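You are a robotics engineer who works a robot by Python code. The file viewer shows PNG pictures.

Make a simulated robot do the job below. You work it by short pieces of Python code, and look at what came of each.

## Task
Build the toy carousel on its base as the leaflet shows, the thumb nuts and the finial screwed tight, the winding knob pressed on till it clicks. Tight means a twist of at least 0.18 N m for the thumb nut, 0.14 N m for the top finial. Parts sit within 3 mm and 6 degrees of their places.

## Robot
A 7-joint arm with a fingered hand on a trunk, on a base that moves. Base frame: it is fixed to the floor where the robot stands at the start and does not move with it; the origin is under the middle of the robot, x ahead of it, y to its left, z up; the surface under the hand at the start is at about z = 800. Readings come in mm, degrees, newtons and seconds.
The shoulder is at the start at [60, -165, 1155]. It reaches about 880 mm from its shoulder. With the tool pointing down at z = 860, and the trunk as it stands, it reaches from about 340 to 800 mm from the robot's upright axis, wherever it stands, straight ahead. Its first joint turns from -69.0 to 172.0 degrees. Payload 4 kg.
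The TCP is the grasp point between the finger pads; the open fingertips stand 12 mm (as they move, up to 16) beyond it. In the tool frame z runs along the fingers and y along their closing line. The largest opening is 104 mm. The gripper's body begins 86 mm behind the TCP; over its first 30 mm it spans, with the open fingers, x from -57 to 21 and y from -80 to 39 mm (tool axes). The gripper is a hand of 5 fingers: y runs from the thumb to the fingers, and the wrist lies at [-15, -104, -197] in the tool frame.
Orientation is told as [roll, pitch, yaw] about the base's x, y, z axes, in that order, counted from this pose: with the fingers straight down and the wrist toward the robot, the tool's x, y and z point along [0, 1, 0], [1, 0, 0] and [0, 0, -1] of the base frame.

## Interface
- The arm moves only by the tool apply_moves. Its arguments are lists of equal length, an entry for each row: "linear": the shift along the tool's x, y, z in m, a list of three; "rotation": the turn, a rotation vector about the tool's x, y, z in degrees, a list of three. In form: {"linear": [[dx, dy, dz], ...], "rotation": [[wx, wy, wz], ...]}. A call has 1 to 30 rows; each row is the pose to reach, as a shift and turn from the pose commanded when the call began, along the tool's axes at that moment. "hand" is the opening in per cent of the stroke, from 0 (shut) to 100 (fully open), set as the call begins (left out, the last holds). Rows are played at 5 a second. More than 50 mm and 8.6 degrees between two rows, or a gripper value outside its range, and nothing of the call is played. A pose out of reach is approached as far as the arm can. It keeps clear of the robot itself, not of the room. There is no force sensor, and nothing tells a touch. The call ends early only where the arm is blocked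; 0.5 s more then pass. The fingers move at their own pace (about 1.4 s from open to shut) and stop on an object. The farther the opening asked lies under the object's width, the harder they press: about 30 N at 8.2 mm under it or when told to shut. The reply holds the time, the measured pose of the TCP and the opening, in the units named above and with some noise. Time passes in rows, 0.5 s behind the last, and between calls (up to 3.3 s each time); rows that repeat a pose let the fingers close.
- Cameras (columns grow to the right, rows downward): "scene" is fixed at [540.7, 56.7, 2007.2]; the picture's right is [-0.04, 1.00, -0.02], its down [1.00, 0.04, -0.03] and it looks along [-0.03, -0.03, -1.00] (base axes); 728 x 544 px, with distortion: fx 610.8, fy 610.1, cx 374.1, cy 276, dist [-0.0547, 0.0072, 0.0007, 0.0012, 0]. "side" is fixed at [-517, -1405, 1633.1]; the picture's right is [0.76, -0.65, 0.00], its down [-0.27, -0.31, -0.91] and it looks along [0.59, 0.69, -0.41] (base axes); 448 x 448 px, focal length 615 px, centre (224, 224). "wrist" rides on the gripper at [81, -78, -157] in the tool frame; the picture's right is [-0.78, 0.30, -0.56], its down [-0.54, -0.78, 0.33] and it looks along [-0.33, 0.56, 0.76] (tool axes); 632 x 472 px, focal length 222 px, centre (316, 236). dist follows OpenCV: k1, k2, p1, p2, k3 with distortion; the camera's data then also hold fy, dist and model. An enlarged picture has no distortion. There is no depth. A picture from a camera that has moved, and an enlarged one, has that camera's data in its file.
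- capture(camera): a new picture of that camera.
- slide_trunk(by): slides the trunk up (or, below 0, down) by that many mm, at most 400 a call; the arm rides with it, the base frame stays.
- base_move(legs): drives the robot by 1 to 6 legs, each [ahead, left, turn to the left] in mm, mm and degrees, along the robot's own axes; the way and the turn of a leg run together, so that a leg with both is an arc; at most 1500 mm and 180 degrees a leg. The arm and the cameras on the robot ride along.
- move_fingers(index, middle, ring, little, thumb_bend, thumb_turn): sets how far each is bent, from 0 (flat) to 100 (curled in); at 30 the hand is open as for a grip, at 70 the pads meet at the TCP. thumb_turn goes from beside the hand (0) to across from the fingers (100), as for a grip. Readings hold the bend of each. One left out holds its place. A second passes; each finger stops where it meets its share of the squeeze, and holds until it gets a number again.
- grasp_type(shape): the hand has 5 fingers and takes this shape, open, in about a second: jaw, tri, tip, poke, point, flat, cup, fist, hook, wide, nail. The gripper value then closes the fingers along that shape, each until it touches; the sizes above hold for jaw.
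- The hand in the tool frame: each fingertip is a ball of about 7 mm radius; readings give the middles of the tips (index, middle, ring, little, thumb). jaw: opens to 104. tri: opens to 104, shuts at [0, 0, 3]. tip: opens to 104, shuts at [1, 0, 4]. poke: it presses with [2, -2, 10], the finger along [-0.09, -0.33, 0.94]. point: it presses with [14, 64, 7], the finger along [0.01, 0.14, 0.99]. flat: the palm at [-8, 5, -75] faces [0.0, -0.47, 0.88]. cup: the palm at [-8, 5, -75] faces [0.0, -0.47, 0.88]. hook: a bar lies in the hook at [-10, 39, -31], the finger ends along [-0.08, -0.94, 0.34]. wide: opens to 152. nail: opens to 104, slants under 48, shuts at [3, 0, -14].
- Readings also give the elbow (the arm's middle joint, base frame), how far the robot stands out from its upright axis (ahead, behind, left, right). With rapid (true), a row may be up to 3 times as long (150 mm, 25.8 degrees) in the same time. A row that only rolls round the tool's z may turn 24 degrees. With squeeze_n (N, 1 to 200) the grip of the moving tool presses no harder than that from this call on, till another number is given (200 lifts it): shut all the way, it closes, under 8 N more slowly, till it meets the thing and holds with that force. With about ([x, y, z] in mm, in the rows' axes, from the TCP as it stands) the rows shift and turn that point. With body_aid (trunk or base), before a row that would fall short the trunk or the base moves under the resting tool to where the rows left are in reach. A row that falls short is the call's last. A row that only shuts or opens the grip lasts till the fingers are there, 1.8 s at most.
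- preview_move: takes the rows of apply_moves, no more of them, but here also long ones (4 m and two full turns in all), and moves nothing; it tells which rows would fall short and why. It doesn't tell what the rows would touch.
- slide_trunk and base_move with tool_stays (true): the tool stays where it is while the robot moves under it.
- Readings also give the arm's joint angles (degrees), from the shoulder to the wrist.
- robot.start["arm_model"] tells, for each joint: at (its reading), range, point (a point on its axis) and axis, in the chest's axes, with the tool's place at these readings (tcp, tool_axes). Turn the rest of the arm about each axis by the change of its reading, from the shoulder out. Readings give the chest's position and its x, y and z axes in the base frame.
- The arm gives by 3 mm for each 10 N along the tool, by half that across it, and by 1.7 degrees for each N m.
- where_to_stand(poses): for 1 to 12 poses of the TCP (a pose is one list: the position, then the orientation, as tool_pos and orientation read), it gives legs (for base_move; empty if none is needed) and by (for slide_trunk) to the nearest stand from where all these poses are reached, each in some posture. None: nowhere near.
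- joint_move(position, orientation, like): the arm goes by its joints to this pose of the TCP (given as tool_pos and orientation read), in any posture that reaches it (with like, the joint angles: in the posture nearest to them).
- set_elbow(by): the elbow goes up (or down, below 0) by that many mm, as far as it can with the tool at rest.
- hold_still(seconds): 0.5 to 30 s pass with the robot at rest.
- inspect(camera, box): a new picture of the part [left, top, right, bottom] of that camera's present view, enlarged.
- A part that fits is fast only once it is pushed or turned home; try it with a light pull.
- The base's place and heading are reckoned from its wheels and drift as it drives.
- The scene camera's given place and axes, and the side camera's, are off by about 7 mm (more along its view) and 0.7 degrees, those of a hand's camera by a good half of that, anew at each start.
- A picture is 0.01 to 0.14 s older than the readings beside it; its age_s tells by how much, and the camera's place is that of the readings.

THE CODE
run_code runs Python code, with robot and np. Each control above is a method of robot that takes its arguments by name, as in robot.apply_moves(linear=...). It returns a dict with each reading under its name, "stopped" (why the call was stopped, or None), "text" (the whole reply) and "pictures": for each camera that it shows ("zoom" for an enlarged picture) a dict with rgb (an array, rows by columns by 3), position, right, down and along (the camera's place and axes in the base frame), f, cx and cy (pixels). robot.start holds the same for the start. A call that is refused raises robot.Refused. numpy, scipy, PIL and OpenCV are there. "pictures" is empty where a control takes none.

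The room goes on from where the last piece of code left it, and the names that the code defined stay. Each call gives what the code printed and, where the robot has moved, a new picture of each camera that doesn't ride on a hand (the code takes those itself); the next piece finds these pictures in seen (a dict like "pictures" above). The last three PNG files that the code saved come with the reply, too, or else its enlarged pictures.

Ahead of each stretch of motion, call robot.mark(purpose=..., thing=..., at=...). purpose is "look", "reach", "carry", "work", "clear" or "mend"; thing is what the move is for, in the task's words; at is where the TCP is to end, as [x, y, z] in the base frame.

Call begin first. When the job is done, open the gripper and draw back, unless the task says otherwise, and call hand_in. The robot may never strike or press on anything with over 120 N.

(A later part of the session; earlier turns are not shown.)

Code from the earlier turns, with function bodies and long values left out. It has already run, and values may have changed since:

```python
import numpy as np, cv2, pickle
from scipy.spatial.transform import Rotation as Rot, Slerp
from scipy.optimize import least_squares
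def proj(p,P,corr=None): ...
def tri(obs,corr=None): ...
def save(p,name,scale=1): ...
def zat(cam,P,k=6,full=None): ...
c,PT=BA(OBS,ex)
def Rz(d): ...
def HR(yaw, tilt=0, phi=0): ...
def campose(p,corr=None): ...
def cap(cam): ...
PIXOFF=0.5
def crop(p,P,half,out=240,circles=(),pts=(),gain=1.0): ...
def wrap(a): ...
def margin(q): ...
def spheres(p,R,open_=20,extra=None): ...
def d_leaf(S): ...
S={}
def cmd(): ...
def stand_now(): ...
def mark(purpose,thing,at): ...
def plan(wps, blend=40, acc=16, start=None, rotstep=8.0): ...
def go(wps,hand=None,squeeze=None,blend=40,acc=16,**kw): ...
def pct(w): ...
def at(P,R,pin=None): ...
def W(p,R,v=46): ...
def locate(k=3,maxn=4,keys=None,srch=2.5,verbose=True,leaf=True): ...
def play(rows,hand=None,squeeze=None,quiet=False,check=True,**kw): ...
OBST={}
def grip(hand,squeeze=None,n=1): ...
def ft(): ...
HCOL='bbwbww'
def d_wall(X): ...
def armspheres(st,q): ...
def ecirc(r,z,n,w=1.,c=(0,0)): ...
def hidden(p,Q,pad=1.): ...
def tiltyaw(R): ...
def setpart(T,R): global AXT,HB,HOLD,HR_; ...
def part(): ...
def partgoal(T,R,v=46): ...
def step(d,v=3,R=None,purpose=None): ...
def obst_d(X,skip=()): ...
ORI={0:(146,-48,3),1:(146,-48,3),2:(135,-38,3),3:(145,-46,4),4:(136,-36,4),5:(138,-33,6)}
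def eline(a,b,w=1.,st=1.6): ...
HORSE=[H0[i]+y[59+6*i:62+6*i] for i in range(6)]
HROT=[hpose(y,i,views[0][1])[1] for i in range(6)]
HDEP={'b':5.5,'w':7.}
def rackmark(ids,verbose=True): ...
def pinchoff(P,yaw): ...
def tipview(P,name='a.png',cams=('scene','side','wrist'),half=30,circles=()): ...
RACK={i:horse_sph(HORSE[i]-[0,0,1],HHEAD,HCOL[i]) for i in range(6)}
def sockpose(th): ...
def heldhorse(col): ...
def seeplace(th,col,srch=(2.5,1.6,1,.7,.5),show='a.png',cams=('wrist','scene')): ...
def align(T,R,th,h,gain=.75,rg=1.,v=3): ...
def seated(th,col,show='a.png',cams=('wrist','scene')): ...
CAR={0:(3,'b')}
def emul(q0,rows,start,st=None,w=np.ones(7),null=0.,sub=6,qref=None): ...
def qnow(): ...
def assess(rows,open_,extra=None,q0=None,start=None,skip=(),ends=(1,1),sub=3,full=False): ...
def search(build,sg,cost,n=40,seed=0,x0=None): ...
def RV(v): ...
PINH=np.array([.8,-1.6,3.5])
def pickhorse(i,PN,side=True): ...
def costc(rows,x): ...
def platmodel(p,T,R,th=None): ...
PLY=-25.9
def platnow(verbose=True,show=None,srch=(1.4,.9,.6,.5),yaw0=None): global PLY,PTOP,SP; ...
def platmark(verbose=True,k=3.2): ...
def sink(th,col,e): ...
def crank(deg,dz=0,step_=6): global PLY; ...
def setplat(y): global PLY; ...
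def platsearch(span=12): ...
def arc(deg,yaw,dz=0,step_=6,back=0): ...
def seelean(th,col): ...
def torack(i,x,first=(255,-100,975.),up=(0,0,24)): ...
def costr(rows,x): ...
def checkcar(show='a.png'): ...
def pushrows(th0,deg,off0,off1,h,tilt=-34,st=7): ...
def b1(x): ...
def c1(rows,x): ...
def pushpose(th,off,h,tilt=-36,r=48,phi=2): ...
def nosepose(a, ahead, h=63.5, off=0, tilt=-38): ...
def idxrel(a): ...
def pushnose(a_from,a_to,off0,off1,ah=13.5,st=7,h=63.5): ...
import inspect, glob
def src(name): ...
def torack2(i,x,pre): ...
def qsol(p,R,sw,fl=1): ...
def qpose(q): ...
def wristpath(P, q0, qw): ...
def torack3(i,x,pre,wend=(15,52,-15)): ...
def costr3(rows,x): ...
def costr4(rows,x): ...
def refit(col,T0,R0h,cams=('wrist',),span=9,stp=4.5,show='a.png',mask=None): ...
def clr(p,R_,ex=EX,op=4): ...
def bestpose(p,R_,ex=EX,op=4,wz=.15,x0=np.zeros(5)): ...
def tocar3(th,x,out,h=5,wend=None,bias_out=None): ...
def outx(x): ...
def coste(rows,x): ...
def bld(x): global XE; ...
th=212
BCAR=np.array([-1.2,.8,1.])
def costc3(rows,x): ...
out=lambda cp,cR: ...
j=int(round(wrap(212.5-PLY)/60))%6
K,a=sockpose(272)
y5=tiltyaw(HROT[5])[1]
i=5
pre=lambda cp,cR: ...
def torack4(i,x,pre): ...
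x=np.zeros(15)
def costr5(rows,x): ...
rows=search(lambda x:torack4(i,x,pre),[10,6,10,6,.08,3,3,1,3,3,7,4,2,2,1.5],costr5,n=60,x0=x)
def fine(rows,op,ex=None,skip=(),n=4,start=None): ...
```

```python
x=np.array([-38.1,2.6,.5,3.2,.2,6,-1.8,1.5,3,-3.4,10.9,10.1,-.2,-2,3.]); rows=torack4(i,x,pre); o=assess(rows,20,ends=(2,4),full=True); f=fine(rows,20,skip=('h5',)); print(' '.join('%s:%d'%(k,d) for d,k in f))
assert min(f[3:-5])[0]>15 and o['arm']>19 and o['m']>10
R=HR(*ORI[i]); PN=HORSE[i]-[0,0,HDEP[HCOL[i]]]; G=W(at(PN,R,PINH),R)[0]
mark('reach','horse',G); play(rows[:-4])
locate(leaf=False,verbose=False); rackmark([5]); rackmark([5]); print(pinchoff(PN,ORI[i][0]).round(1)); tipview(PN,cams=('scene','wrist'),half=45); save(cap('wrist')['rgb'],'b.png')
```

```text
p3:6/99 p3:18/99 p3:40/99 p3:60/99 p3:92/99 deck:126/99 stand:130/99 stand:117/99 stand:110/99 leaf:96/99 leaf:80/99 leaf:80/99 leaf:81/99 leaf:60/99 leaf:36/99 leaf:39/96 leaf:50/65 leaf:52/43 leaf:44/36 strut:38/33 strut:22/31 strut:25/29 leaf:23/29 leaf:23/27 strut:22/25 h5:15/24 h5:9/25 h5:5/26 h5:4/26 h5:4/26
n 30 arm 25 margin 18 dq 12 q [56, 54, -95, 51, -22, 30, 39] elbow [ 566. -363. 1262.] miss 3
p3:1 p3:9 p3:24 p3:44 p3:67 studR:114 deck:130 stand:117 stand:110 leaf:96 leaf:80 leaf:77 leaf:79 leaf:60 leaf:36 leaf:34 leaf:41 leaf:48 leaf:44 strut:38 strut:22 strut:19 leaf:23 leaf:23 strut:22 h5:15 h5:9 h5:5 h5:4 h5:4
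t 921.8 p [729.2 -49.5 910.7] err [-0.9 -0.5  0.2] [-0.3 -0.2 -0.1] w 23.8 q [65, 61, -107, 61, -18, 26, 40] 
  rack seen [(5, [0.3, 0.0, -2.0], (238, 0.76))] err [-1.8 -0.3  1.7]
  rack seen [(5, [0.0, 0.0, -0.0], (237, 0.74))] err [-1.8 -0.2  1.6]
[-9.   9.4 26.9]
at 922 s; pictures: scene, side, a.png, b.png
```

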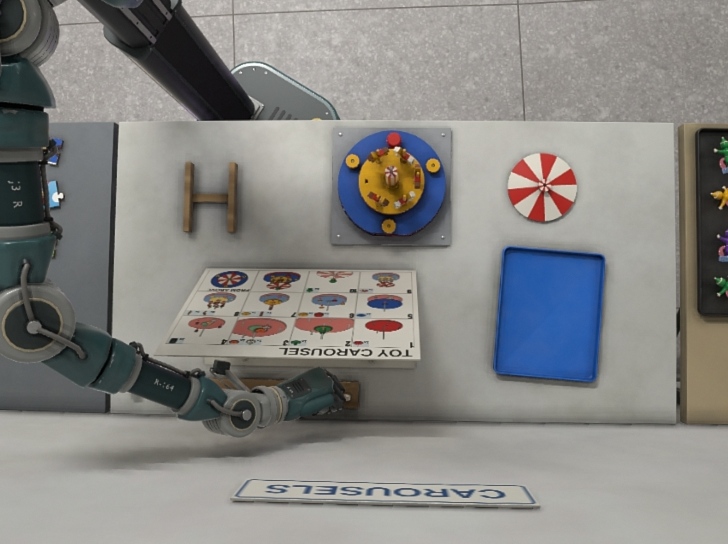

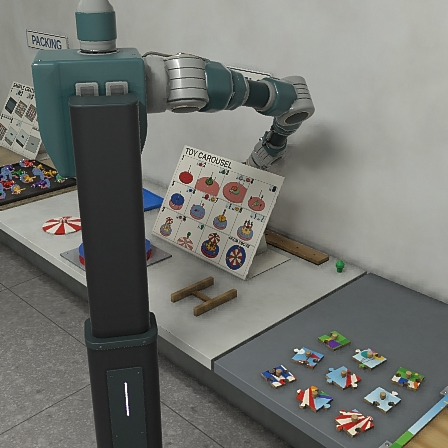

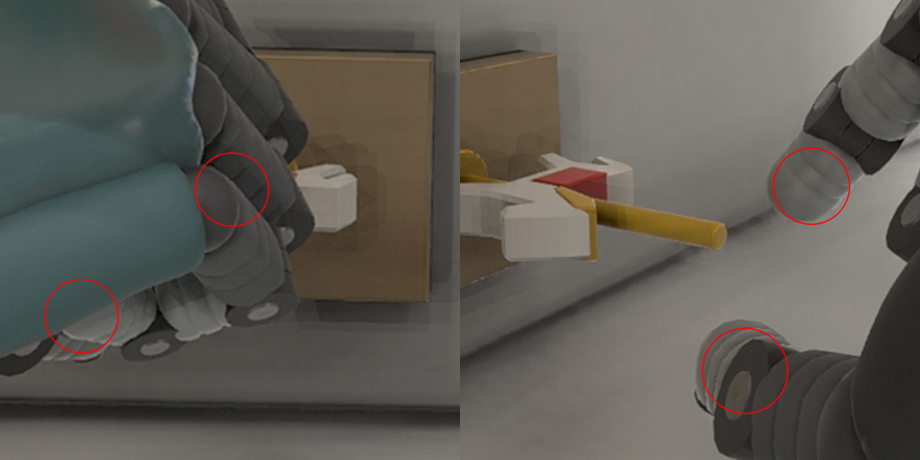

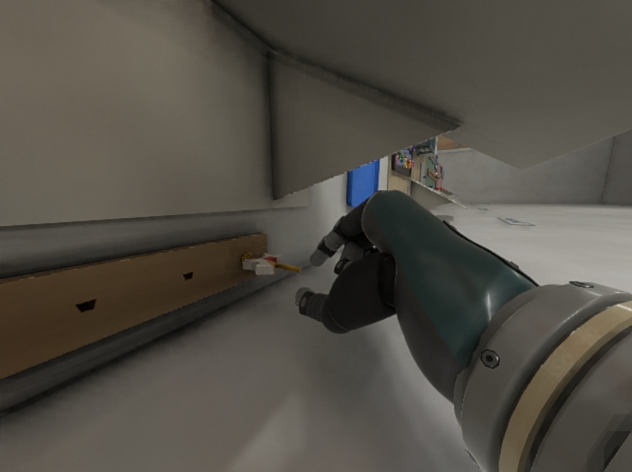

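```python
S['bias']=(np.array([-1.3,-.4,2.3]),np.eye(3))
G=W(at(PN,R,PINH),R)[0]; rows=plan([(G+[0,0,12],R,14),(G,R,8)],blend=[6],acc=10); rows+=[rows[-1]]; assess(rows,20,ends=(0,1),full=True,skip=('h5',)); print(clr(G,R,None,20))
mark('reach','horse',G); play(rows)
locate(leaf=False,verbose=False); rackmark([5]); rackmark([5]); print(pinchoff(PN,ORI[i][0]).round(1)); tipview(PN,cams=('scene','wrist'))
```

```text
h5:11/28 h5:8/28 h5:5/28 h5:4/28 h5:4/28
n 5 arm 28 margin 41 dq 3 q [61, 56, -104, 54, -15, 28, 36] elbow [ 573. -362. 1274.] miss 5
{'h5': 5, 'strut': 16, 'wall': 31, 'leaf': 36}
t 923.7 p [730.  -35.2 883.9] err [0.8 0.6 0.9] [-0.2 -0.1  0. ] w 23.8 q [61, 55, -104, 53, -15, 28, 36] 
  rack seen [(5, [1.4, 0.0, -2.7], (236, 0.68))] err [-0.5  1.   3.1]
  rack seen [(5, [0.1, 0.0, 0.2], (240, 0.74))] err [-0.4  1.2  2.6]
[ 0.4 -1.8  0.3]
at 924 s; pictures: scene, side, a.png
```

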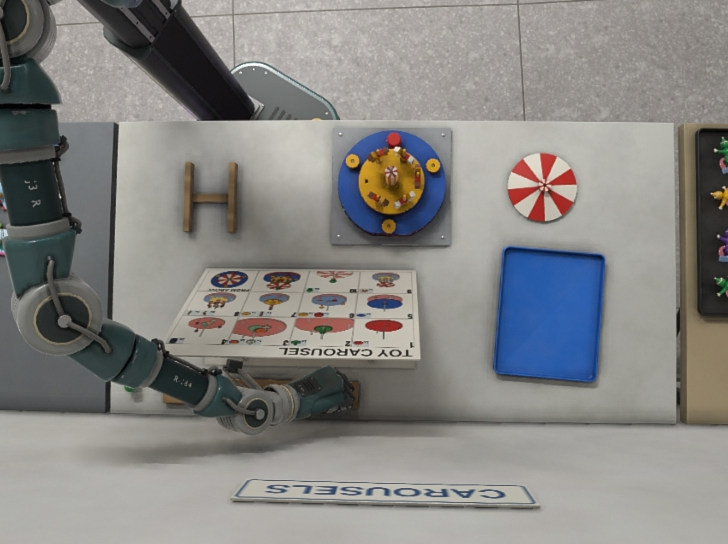

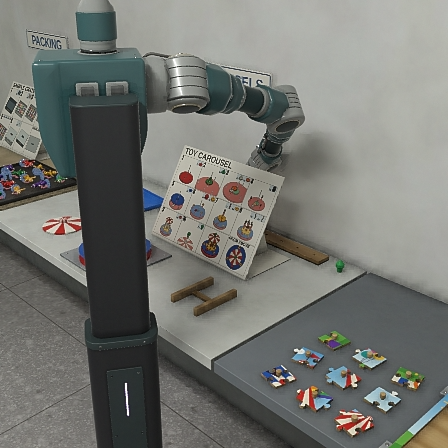

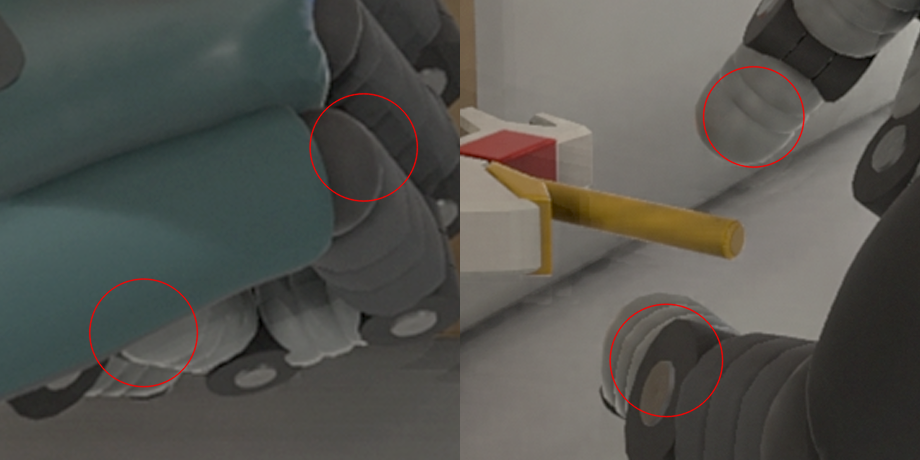

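```python
try: pickhorse(5,PN,side=False)
except RuntimeError as ex: print('EXC',ex)
T0,_=part(); T,R,sd,info=refit('w',T0,HROT[5],span=6,stp=6); print(T-HORSE[5],tiltyaw(R),sd,info)
```

```text
gripped [-2.2 -1.1 -0.2] (array([-1.2,  0.5]), -89.0) [('wrist', 233, 0.71), ('scene', 0, 0)] [[1.9, 7.0, 3.3], [0.2, -9.0, 1.7]] pole off the pinch [ 0.7 -0.1 -0.4] depth 8.0
lifted [ 0.5 -1.3 22.1] slid [ 0.4  0.3 -0.4] (array([-5. , -0.5]), -98.3) [('wrist', 143, 0.51), ('scene', 0, 0)] [[1.9, 7.0, 3.3], [0.2, -9.0, 1.7]]
158 [-0.8  1.1 -0.5] (array([-6.5,  5.9]), -89.8) [('wrist', 229, 0.69)]
117 [-1.1  0.7 -0.4] (array([-7.7,  2.6]), -90.6) [('wrist', 186, 0.63)]
90 [-1.1 -0.8  0.1] (array([-8.5, -3.3]), -89.9) [('wrist', 155, 0.58)]
76 [ 0.6 -0.1  0.4] (array([-3. , -0.3]), -96.0) [('wrist', 140, 0.54)]
[-0.27 -0.27 21.73] (array([-6.5,  6.1]), -89.7) [0.25 0.55 0.39 0.25 0.17 0.27] [('wrist', 228, 0.69)]
at 927 s; pictures: scene, side, b.png, a.png
```

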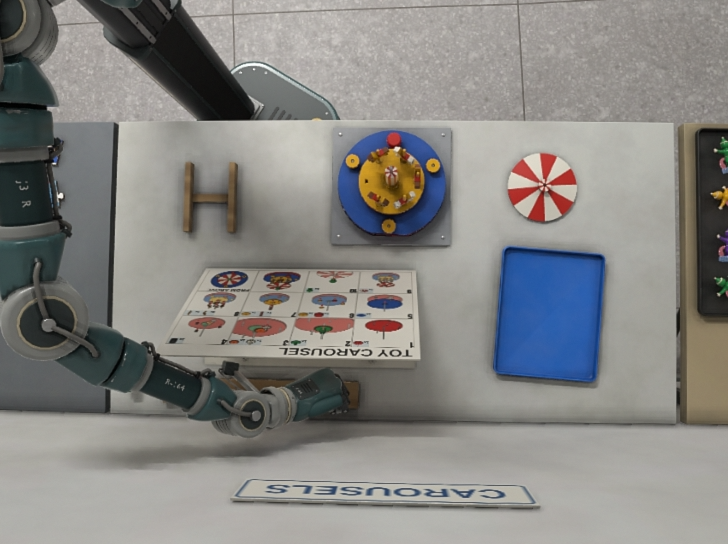

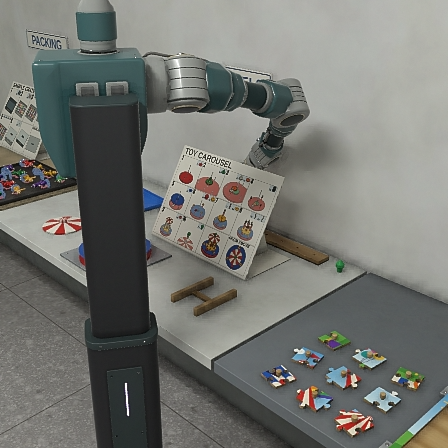

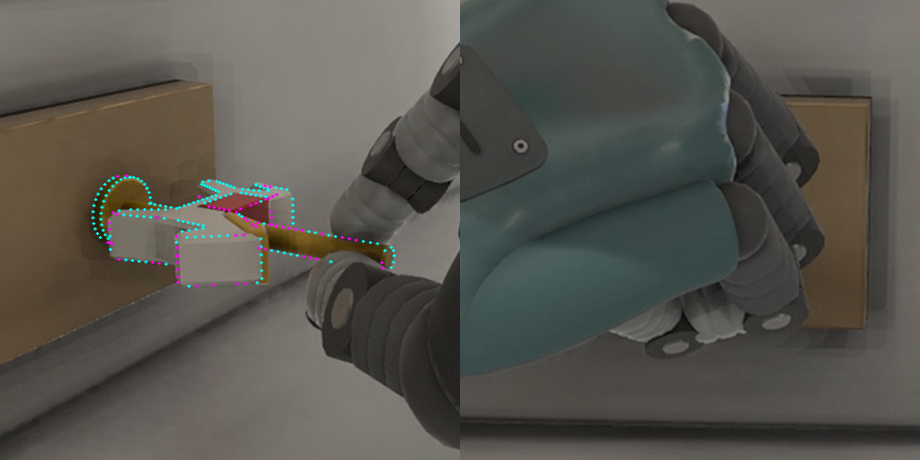

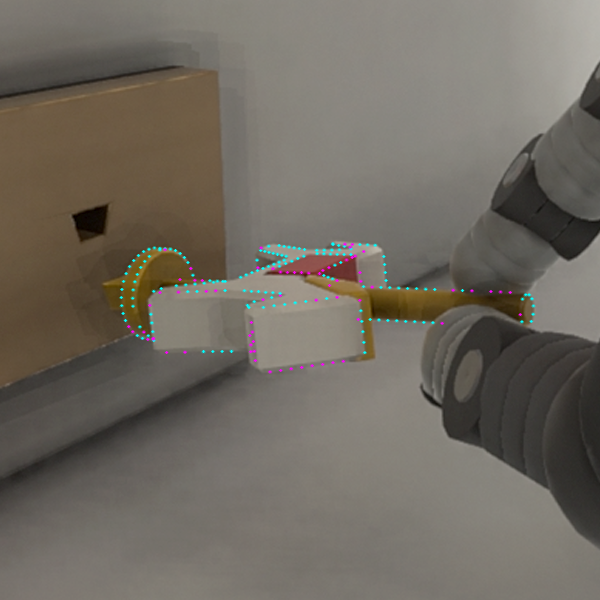

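```python
setpart(T,R); RACK.pop(5,None); S['inhand']='w'; EX=heldhorse('w'); th=272
def tocar4(th,x,out,h=5):
    K,a=sockpose(th); b=S['bias']; S['bias']=(BCAR,np.eye(3)); g_=partgoal(K+[0,0,82+h],Rz(a+90)); S['bias']=b; cp,cR=cmd(); G=g_[0]; u=Rz(a)@[1,0,0]
    w=out(cp,cR)
    if S.get('preq') is None: S['preq']=emul(qnow(),plan(w,blend=12,acc=14),cmd())[-1]
    qa=S['preq']; qe=qsol(G,g_[1],110,1); A=G+u*26+[0,0,16]
    P=np.array([w[-1][0],[520+x[0],-412,945+x[1]],[410+x[2],-280,950+x[3]],[335+x[5],-130,955+x[6]],A]); s=np.r_[0,np.cumsum(np.linalg.norm(np.diff(P,axis=0),axis=1))]; s/=s[-1]
    sl=Slerp([0,1],Rot.from_matrix([w[-1][1],g_[1]])); RR=[sl(min(1,(v/.92)**(1+x[4]))).as_matrix() for v in s]
    w=w+[(P[1],RV([x[7],x[8],0])@RR[1],46),(P[2],RV([x[9],x[10],0])@RR[2],46),(P[3],RR[3],46),(A,g_[1],36),(G,g_[1],9)]
    rows=plan(w,blend=[16]*(len(w)-6)+[60,100,100,70,14],acc=12); return rows+[rows[-1]]*2
S['bias']=(np.array([-.7,0,2.5]),np.eye(3)); BCAR=np.array([-1.5,.5,1.2])
Ro=RV([3,-1,3])
out=lambda cp,cR:[(cp+[3,-30,8],Ro@cR,26),(cp+[2,-130,12],Ro@cR,42),(cp+[-4,-260,22],Ro@cR,46),(np.array([716,-412,935.]),Ro@cR,46)]
S['preq']=None; x=np.zeros(11); rows=tocar4(th,x,out); print(S['preq'].round()); o=assess(rows,4,EX,ends=(1,5),full=True); print(' '.join('%s:%d'%(k,d) for d,k in fine(rows,4,EX)))
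```

```text
[  35.   95. -105.   72.   23.   52.  -16.]
strut:19/24 wall:25/20 wall:26/20 wall:28/21 wall:31/21 strut:23/23 wall:39/26 wall:43/29 wall:49/35 fin:52/51 table:59/68 leaf:54/94 table:63/99 leaf:58/99 leaf:54/99 leaf:55/99 stand:49/97 stand:50/82 stand:52/91 stand:62/99 table:75/99 deck:70/99 deck:48/99 plat:38/99 plat:24/99 plat:17/99 plat:13/99 plat:8/99 plat:4/99 plat:4/99 plat:4/99
n 31 arm 21 margin 28 dq 14 q [50, 37, -76, 80, -68, 79, 35] elbow [ 522. -286. 1202.] miss 6
strut:19 strut:20 wall:25 wall:27 wall:29 strut:22 strut:28 wall:40 leaf:43 fin:52 fin:52 leaf:54 leaf:55 leaf:58 leaf:54 leaf:51 stand:49 stand:49 stand:51 stand:53 stand:68 deck:70 deck:48 plat:38 plat:24 plat:17 plat:13 plat:8 plat:4 plat:4 plat:4
at 927 s; pictures: none, as the robot has not moved
```

```python
b_=S['bias']; S['bias']=(BCAR,np.eye(3)); f=fine(rows[-8:],4,EX,skip=('plat','deck'),start=rows[-9]); print(' '.join('%s:%d'%(k,d) for d,k in f)); S['bias']=b_
mark('carry','horse',rows[-1][0]); play(rows[:-1])
T,R,e,a,dy=seeplace(th,'w',srch=(5,4,3,2,1.3,.8,.5))
```

```text
studR:43 p3:32 p3:23 p3:16 p3:9 p3:7 p3:7 p3:7
t 933.9 p [315.8  -7.6 935.6] err [0.4 0.8 1.8] [-0.   0.1  0. ] w 0.9 q [50, 37, -76, 80, -68, 79, 34] 
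peg-socket [ 0.89 -1.76  4.55] (wrist only [ 0.9 -1.8  4.6] ) top [ 1.9 -1.  13. ] tilt [0.7 0.5] yaw off -0.8 slid [ 0.9 -0.1 -1. ] [('wrist', 222, 0.68), ('scene', 0, 0)] plat 152.9 [311.7  40.7] err [-0.4 -0.4  1.8] [[1.9, 7.0, 3.3], [0.7, -9.3, 3.4]]
at 934 s; pictures: scene, side, a.png
```

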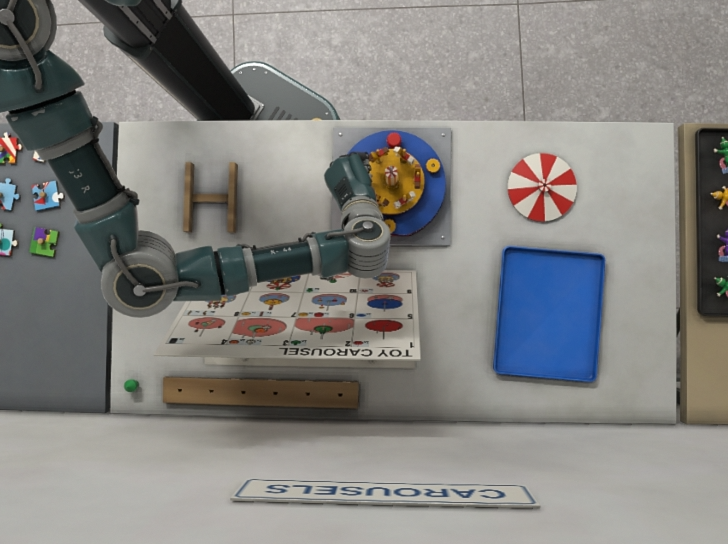

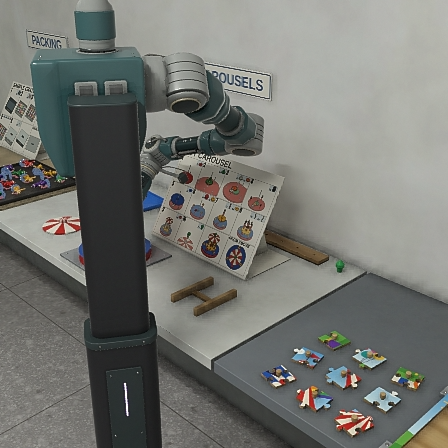

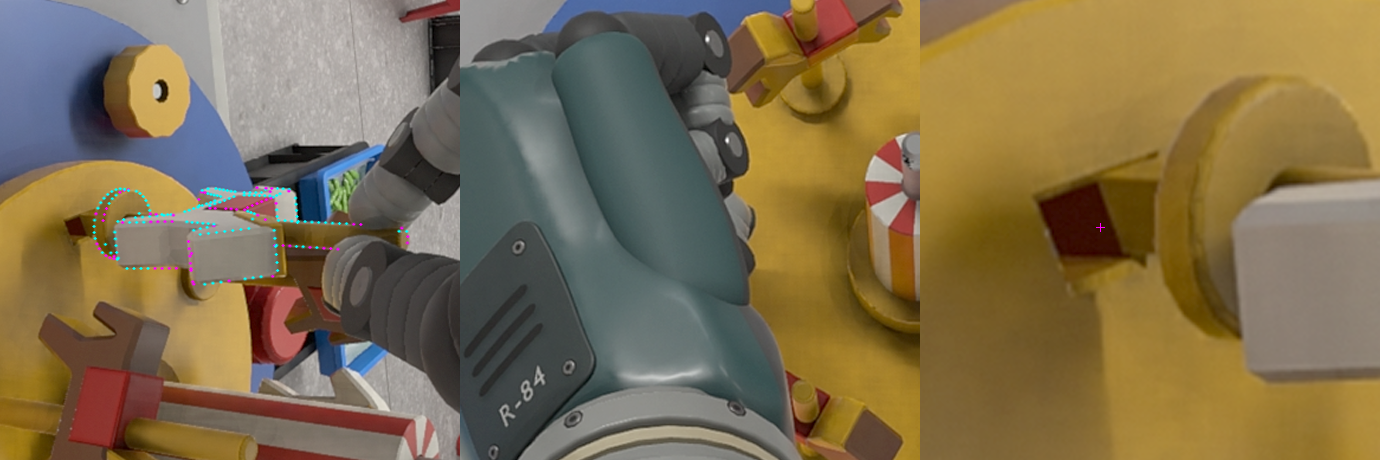

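```python
align(T,R,th,2.5,gain=.7,rg=.7); T,R,e,a,dy=seeplace(th,'w')
```

```text
peg-socket [-0.25 -0.76  1.19] (wrist only [-0.2 -0.8  1.2] ) top [-0.1 -0.6  9.7] tilt [0.1 0.1] yaw off -0.3 slid [-0.1  0.1  0.1] [('wrist', 223, 0.72), ('scene', 0, 0)] plat 152.9 [311.7  40.7] err [-1.2 -0.9  0.4] [[1.9, 7.0, 3.3], [0.7, -9.3, 3.4]]
at 935 s; pictures: scene, side, a.png
```

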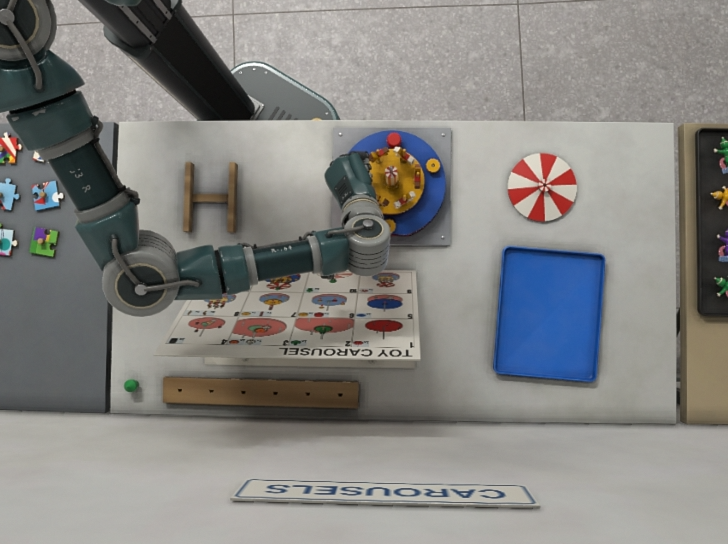

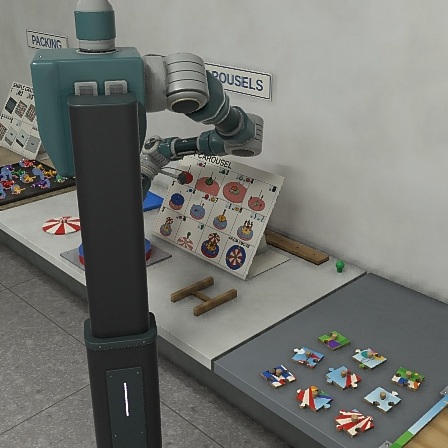

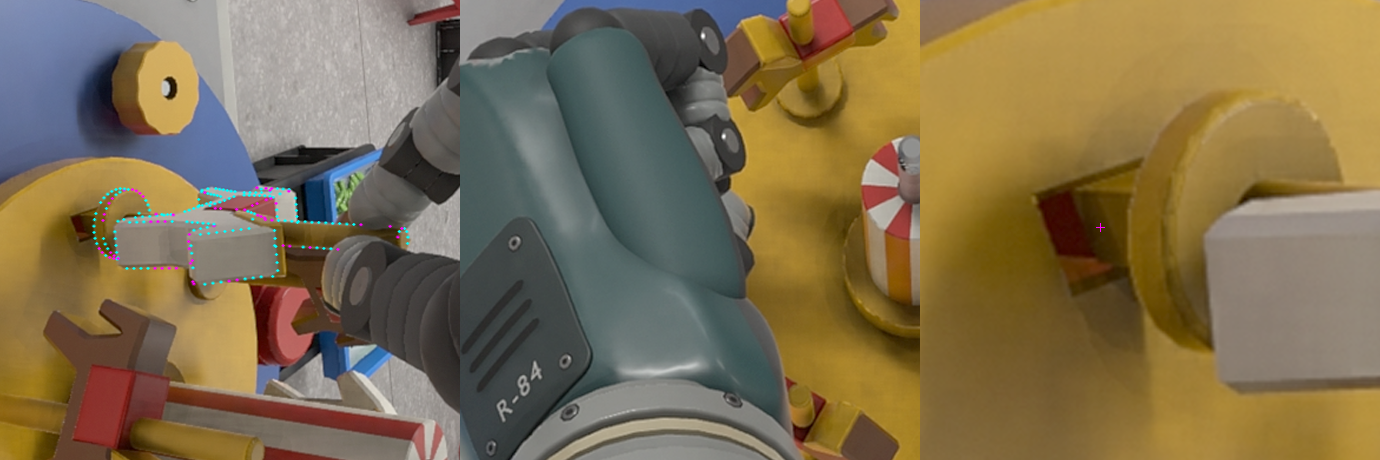

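```python
cp,cR=cmd(); d=np.r_[-e[:2]*.8,0]; p=cp+d-[0,0,e[2]+3.2]; mark('carry','horse',p); go([(cp+d-[0,0,.2],cR,1.2),(p,cR,2)],acc=2,blend=.3,quiet=True)
T,R,e,a,dy=seeplace(th,'w')
if e[2]<-1.8 and np.linalg.norm(e[:2])<1.2:
    top=T-sockpose(th)[0]; step(np.r_[-top[:2]*.4,-(e[2]+8.5)-.6],2.5,purpose='carry'); T,R,e,a,dy=seeplace(th,'w')
```

```text
peg-socket [ 1.31 -0.02 -2.24] (wrist only [ 1.2 -0.  -2.3] ) top [0.6 1.2 6.2] tilt [-0.5  0.9] yaw off 0.8 slid [-0.   0.3  0.4] [('wrist', 233, 0.73), ('scene', 0, 0)] plat 152.9 [311.7  40.7] err [-0.6 -0.   1. ] [[1.9, 7.0, 3.3], [0.7, -9.3, 3.4]]
at 936 s; pictures: scene, side, a.png
```

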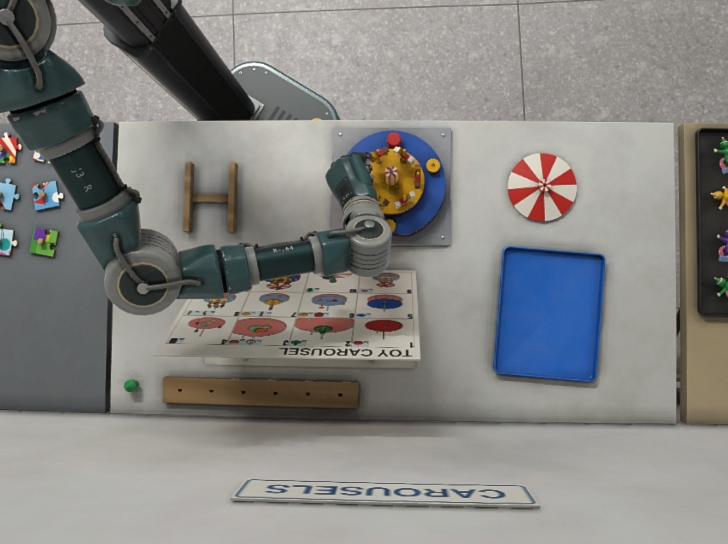

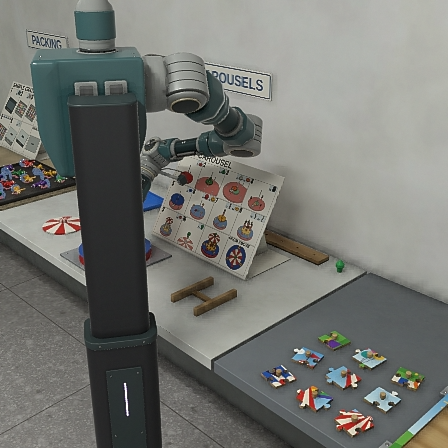

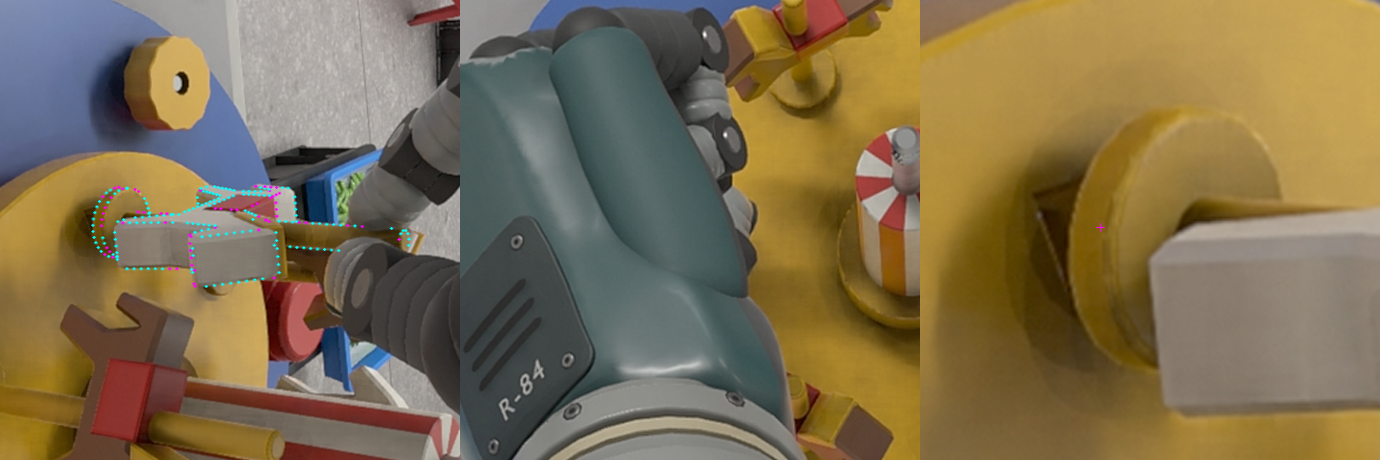

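```python
top=T-sockpose(th)[0]; step(np.r_[-top[:2]*.4,-(e[2]+8.5)-.2],2.5,purpose='carry'); T,R,e,a,dy=seeplace(th,'w')
```

```text
peg-socket [ 0.88  0.34 -8.03] (wrist only [ 0.9  0.3 -8. ] ) top [ 0.2 -0.7  0.5] tilt [-0.5 -0.8] yaw off 1.2 slid [-0.2 -0.1 -0.1] [('wrist', 222, 0.72), ('scene', 0, 0)] plat 152.9 [311.7  40.7] err [-0.6 -1.4  1.8] [[1.9, 7.0, 3.3], [0.0, -9.2, 3.5]]
at 937 s; pictures: scene, side, a.png
```

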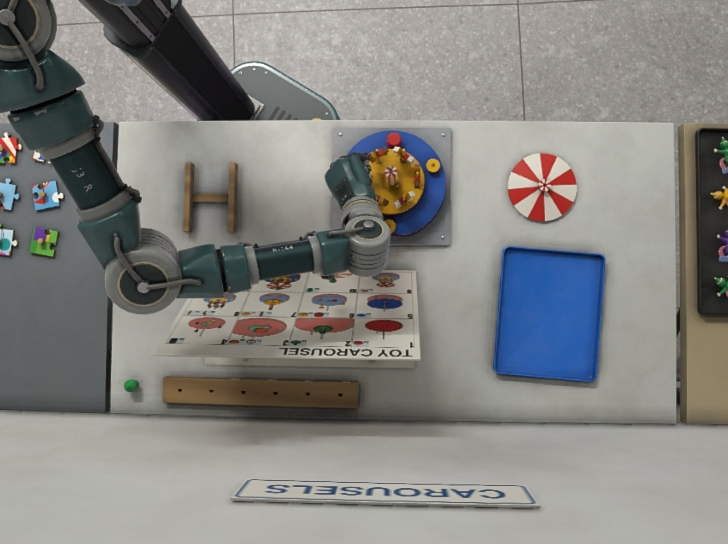

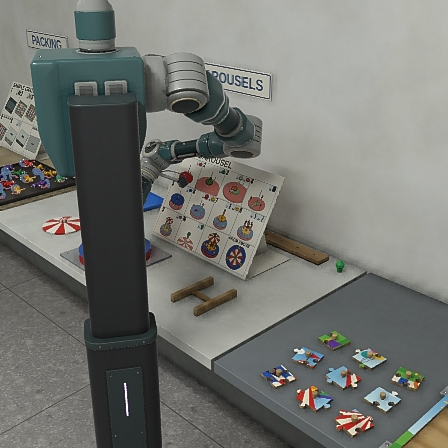

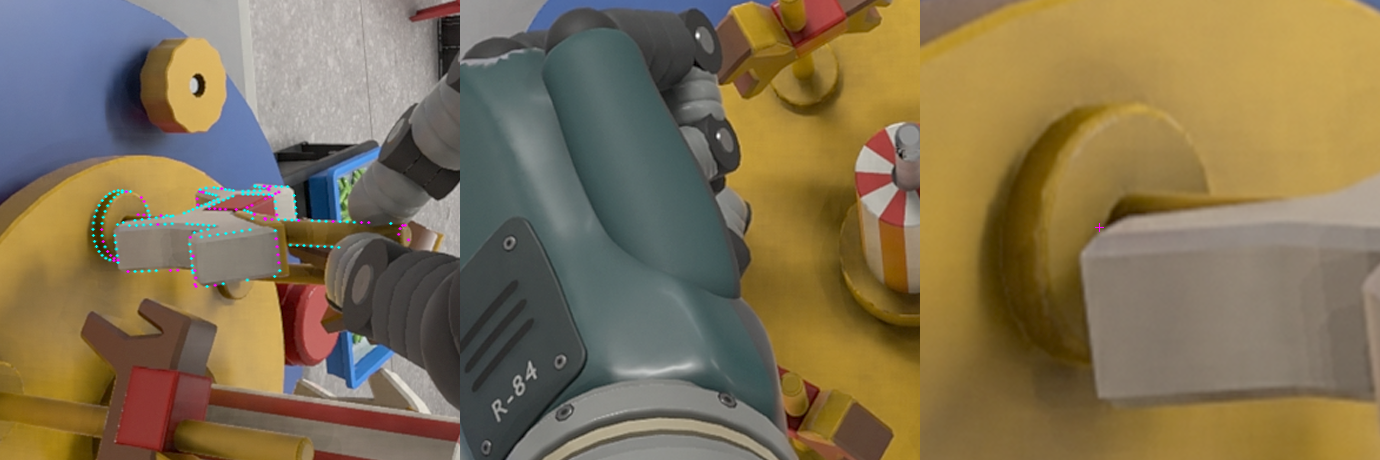

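```python
mark('clear','horse',cmd()[0]); grip(pct(20)); S['inhand']=None; seated(th,'w',cams=('wrist',))
j=int(round(wrap(272.5-PLY)/60))%6; CAR[5]=(j,'w'); setplat(PLY); print(CAR)
RP=np.array([318,345,820.]); z=zat('scene',RP,6); save(crop(z,RP,85,900,gain=1.1),'b.png')
zs=zat('side',RP,6); save(crop(zs,RP,85,900,gain=1.2),'c.png'); print({k:v for k,v in PT.items() if 'roof' in k.lower() or 'fin' in k.lower()}, OBST['roof'][1], np.round(OBST['roof'][0]).tolist()[:3])
```

```text
t 938.5 p [314.7  -7.7 921.4] err [ 0.5 -0.3  0.5] [-0.   0.   0.1] w 18.8 q [49, 36, -77, 78, -68, 78, 32] 
horse at 273: top [ 1.6  0.5 -0. ] collar [ 1.7  0.3 -0. ] tilt [-0.1  0.2] yaw 1.3 [('wrist', 236, 0.73)]
{0: (3, 'b'), 2: (4, 'w'), 1: (5, 'b'), 4: (0, 'w'), 3: (1, 'b'), 5: (2, 'w')}
{'fin': array([ 738.88, -453.79,  838.27])} 68 [318, 345, 826]
at 939 s; pictures: scene, side, a.png, b.png, c.png
```

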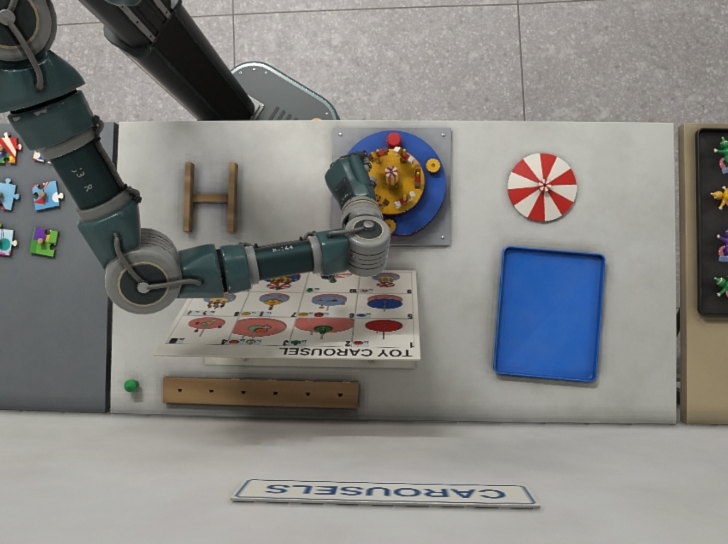

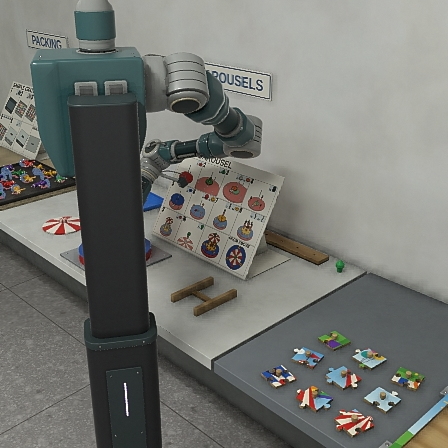

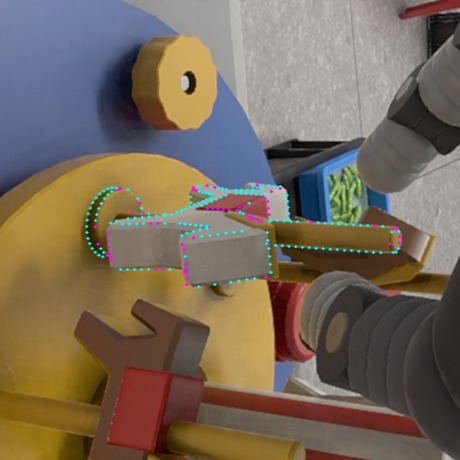

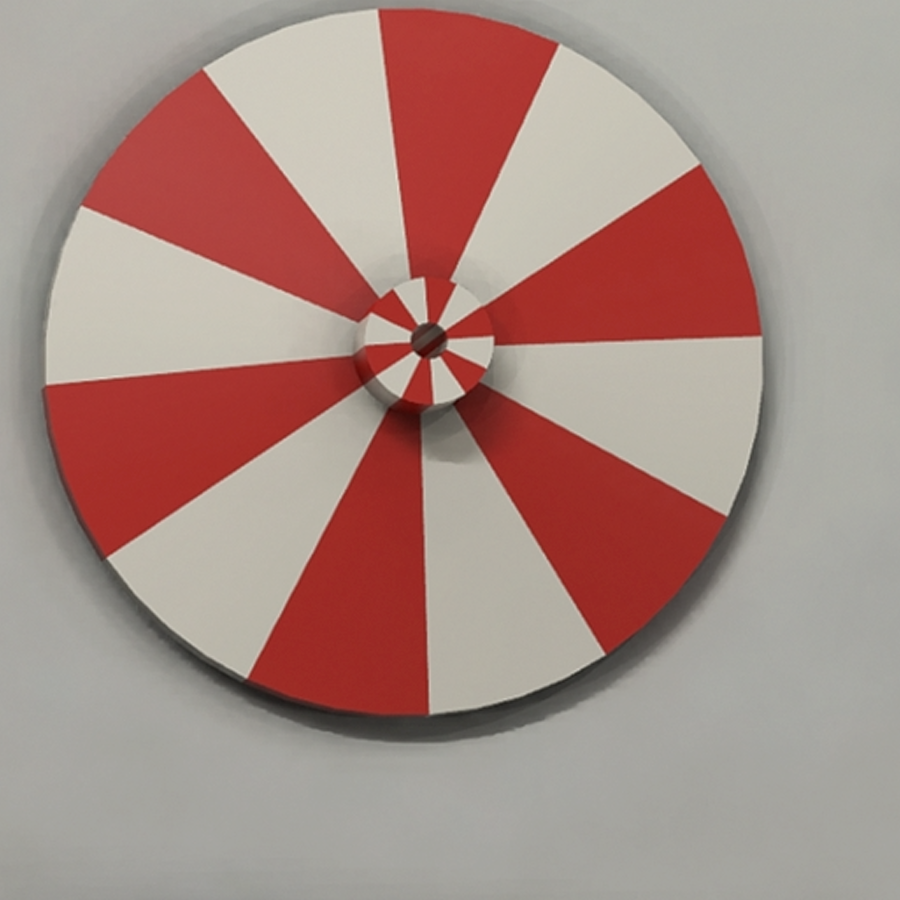

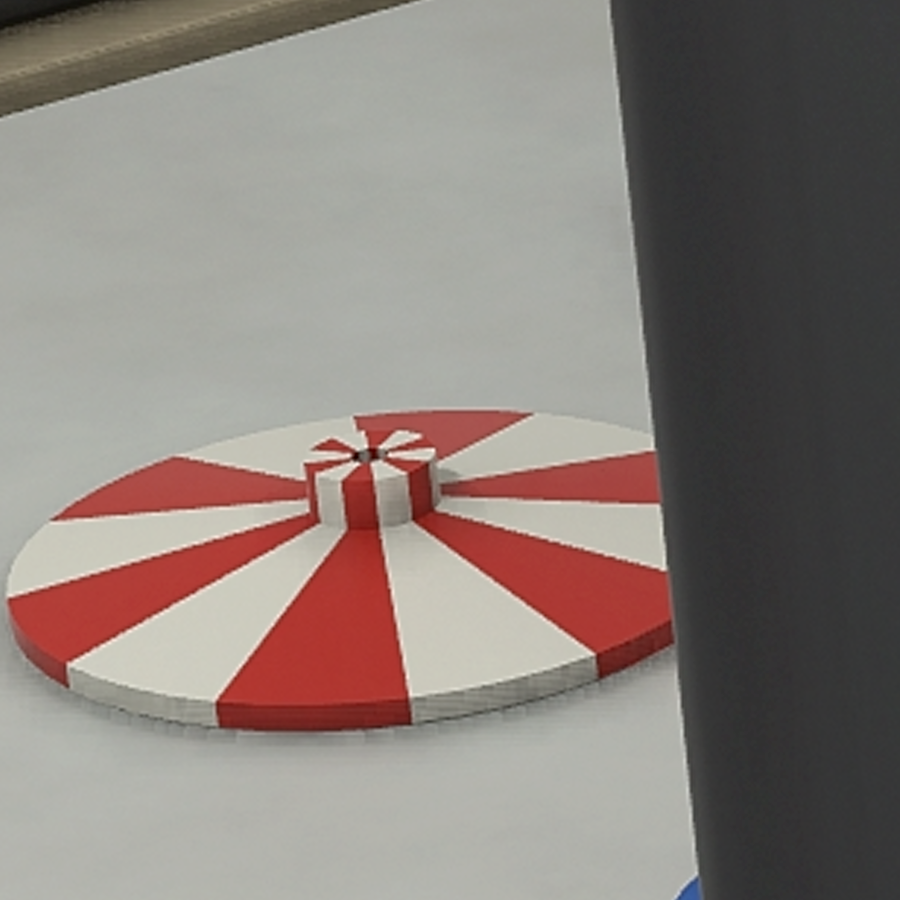

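```python
for n in ['edgefit','ecirc','eline','epoly','platmodel','tiltyaw','zat','crop']:
    s=src(n)
    if s is None:
        try: s=inspect.getsource(globals()[n])
        except Exception as ex: s=str(ex)
    print(s)
```

```text
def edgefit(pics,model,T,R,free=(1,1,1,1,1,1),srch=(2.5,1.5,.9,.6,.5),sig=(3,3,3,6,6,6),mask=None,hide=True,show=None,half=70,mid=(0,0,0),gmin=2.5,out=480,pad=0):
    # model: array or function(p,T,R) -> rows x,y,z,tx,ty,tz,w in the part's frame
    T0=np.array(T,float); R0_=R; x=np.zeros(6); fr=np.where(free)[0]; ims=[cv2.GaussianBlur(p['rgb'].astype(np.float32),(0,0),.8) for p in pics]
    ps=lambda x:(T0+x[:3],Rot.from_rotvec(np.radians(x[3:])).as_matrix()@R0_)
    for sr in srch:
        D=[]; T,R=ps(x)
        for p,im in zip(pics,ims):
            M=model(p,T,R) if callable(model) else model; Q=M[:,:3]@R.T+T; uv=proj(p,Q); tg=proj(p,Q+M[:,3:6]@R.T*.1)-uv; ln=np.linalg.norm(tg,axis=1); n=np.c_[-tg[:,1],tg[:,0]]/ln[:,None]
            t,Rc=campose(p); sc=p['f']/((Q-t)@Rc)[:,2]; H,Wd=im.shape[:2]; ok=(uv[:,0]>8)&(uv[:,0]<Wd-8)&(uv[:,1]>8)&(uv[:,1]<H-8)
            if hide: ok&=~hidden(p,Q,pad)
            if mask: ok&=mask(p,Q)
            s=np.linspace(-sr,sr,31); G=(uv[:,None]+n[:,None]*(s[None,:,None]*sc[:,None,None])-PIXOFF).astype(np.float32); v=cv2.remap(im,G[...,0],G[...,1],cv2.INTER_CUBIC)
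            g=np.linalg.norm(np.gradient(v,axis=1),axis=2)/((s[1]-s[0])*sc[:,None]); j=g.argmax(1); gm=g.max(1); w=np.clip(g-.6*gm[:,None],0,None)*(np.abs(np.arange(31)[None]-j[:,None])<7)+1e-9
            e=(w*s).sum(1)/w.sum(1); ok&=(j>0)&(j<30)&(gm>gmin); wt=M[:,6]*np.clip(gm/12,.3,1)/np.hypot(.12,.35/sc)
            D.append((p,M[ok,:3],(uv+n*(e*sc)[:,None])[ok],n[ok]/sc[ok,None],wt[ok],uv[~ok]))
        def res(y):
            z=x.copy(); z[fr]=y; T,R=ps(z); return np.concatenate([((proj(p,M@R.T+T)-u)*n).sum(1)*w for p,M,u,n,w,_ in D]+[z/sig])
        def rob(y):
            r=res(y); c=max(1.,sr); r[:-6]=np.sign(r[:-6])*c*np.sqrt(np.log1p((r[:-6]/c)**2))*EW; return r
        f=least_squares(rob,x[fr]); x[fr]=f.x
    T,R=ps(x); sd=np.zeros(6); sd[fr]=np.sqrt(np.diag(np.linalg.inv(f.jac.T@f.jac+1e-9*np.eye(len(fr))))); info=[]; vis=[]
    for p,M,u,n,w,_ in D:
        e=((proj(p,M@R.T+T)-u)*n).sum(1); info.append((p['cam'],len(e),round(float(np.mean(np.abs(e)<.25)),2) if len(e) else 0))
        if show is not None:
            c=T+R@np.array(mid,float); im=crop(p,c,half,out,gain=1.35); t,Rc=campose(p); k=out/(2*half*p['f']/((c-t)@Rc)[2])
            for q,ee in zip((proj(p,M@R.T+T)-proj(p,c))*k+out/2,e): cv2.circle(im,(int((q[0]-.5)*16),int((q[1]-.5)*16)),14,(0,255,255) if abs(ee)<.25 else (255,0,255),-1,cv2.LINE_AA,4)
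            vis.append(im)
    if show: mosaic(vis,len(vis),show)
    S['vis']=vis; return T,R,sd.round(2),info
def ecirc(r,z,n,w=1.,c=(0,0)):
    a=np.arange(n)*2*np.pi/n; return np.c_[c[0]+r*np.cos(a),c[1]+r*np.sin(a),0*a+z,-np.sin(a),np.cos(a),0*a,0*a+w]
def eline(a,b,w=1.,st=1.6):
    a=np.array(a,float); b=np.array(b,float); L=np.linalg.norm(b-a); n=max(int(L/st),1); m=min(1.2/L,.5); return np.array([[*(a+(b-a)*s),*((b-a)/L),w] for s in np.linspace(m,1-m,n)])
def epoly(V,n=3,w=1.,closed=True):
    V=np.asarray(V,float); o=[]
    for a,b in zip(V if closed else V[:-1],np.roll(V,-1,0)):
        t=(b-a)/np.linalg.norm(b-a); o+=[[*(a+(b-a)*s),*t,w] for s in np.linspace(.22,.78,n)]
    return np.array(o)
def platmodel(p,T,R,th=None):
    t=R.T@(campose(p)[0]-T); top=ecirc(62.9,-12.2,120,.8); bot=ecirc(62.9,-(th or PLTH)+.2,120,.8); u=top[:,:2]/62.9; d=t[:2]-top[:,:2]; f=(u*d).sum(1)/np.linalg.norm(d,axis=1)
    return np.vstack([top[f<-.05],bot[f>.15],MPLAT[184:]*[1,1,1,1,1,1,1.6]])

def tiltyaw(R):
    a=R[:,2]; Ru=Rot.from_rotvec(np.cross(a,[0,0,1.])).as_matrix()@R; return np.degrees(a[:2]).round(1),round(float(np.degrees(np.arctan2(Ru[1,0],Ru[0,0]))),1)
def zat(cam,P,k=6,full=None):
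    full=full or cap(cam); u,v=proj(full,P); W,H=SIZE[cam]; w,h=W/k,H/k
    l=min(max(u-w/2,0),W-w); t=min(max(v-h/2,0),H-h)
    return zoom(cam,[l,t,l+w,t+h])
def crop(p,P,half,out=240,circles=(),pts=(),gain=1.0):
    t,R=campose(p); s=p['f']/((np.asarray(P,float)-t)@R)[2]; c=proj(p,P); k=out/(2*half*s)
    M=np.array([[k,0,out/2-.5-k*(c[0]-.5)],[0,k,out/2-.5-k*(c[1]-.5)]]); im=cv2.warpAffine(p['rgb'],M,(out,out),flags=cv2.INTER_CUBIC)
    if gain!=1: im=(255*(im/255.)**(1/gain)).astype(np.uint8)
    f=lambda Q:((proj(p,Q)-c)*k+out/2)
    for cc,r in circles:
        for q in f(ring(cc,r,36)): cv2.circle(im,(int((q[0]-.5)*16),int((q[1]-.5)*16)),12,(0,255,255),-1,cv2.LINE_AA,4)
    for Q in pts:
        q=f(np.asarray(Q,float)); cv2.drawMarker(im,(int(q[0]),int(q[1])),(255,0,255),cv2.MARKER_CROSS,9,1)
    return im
at 939 s; pictures: none, as the robot has not moved
```

```python
def roofmodel(par):
    rh,hh,Rr,hr,hb,ro=par
    def m(p,T,R):
        t=R.T@(campose(p)[0]-T); out=[]
        def facing(C,r): u=C[:,:2]/r; d=t[:2]-C[:,:2]; return (u*d).sum(1)/np.linalg.norm(d,axis=1)
        def hid(C):   # behind the hub
            o=np.zeros(len(C),bool)
            for s in np.linspace(.01,1,40):
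                X=C[:,:3]+(t-C[:,:3])*(s*70/np.linalg.norm(t)); o|=(np.hypot(X[:,0],X[:,1])<rh+.8)&(X[:,2]<.8)
            return o
        top=ecirc(Rr,-hr,120,.8); bot=ecirc(Rr,-hb,120,.6); f=facing(top,Rr); out+=[top[(f<-.05)&~hid(top)],bot[f>.25]]
        ht=ecirc(rh,0,36,.6); out+=[ht[facing(ht,rh)<0],ecirc(ro,0,16,.6)]
        for k in range(12):
            u=Rz(30*k)@[1,0,0]; L=eline(u*(rh+3)+[0,0,-hh-(hr-hh)*3/(Rr-rh)],u*(Rr-1)+[0,0,-hr+(hr-hh)/(Rr-rh)],1.,4); out+=[L[~hid(L)],eline(u*(ro+1.5),u*(rh-.5),1.,1.6)]
            if (u[:2]@(t[:2]-u[:2]*rh))/np.linalg.norm(t)>.35: out.append(eline(u*rh+[0,0,-.8],u*rh+[0,0,-hh+.8],1.,2))
        return np.vstack(out)
    return m
def shapefit(pics,mk,par,T,R,free=(1,1,1,0,0,1),srch=(3,2,1.2,.8,.5),psig=None,mask=None,hide=False):
    par=np.array(par,float); p0=par.copy(); T0=np.array(T,float); R0_=R; x=np.zeros(6); fr=np.where(free)[0]; ims=[cv2.GaussianBlur(p['rgb'].astype(np.float32),(0,0),.8) for p in pics]; psig=np.array(psig if psig is not None else np.ones(len(par))*3.)
    ps=lambda x:(T0+x[:3],Rot.from_rotvec(np.radians(x[3:])).as_matrix()@R0_)
    for sr in srch:
        D=[]; T,R=ps(x)
        for p,im in zip(pics,ims):
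            M=mk(par)(p,T,R); dM=[]
            for k in range(len(par)):
                pp=par.copy(); pp[k]+=1e-4; M2=mk(pp)(p,T,R); dM.append((M2[:,:3]-M[:,:3])/1e-4 if M2.shape==M.shape else 0*M[:,:3])
            dM=np.array(dM); Q=M[:,:3]@R.T+T; uv=proj(p,Q); tg=proj(p,Q+M[:,3:6]@R.T*.1)-uv; n=np.c_[-tg[:,1],tg[:,0]]/np.linalg.norm(tg,axis=1)[:,None]
            t,Rc=campose(p); sc=p['f']/((Q-t)@Rc)[:,2]; H,Wd=im.shape[:2]; ok=(uv[:,0]>8)&(uv[:,0]<Wd-8)&(uv[:,1]>8)&(uv[:,1]<H-8)
            if hide: ok&=~hidden(p,Q,0)
            if mask: ok&=mask(p,Q)
            s=np.linspace(-sr,sr,31); G=(uv[:,None]+n[:,None]*(s[None,:,None]*sc[:,None,None])-PIXOFF).astype(np.float32); v=cv2.remap(im,G[...,0],G[...,1],cv2.INTER_CUBIC)
            g=np.linalg.norm(np.gradient(v,axis=1),axis=2)/((s[1]-s[0])*sc[:,None]); j=g.argmax(1); gm=g.max(1); w=np.clip(g-.6*gm[:,None],0,None)*(np.abs(np.arange(31)[None]-j[:,None])<7)+1e-9
            e=(w*s).sum(1)/w.sum(1); ok&=(j>0)&(j<30)&(gm>2.5); wt=M[:,6]*np.clip(gm/12,.3,1)/np.hypot(.12,.35/sc)
            D.append((p,M[ok,:3],dM[:,ok],(uv+n*(e*sc)[:,None])[ok],n[ok]/sc[ok,None],wt[ok]))
        pc=par.copy()
        def rob(y):
            z=x.copy(); z[fr]=y[:len(fr)]; dp=y[len(fr):]-pc; T,R=ps(z); r=np.concatenate([((proj(p,(M+np.tensordot(dp,dM,1))@R.T+T)-u)*n).sum(1)*w for p,M,dM,u,n,w in D]); c=max(1.,sr)
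            return np.r_[np.sign(r)*c*np.sqrt(np.log1p((r/c)**2))*EW,(y[len(fr):]-p0)/psig,z/8]
        f=least_squares(rob,np.r_[x[fr],par]); x[fr]=f.x[:len(fr)]; par=f.x[len(fr):]
    sd=np.sqrt(np.diag(np.linalg.inv(f.jac.T@f.jac+1e-9*np.eye(len(f.x))))); return (*ps(x),par,sd.round(2))
def unc(p,P,half,out,px):
    t,Rc=campose(p); s=p['f']/((np.asarray(P,float)-t)@Rc)[2]; return proj(p,P)+(np.array(px,float)-out/2)*(2*half*s)/out
print(src('tri'))
u1=unc(z,RP,85,900,(429,341)); u2=unc(zs,RP,85,900,(368,455)); P_=tri([(z,u1),(zs,u2)]); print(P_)
```

```text
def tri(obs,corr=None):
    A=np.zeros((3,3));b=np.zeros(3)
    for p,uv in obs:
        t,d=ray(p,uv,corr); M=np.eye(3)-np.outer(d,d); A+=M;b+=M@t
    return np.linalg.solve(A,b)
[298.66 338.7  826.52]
at 939 s; pictures: none, as the robot has not moved
```

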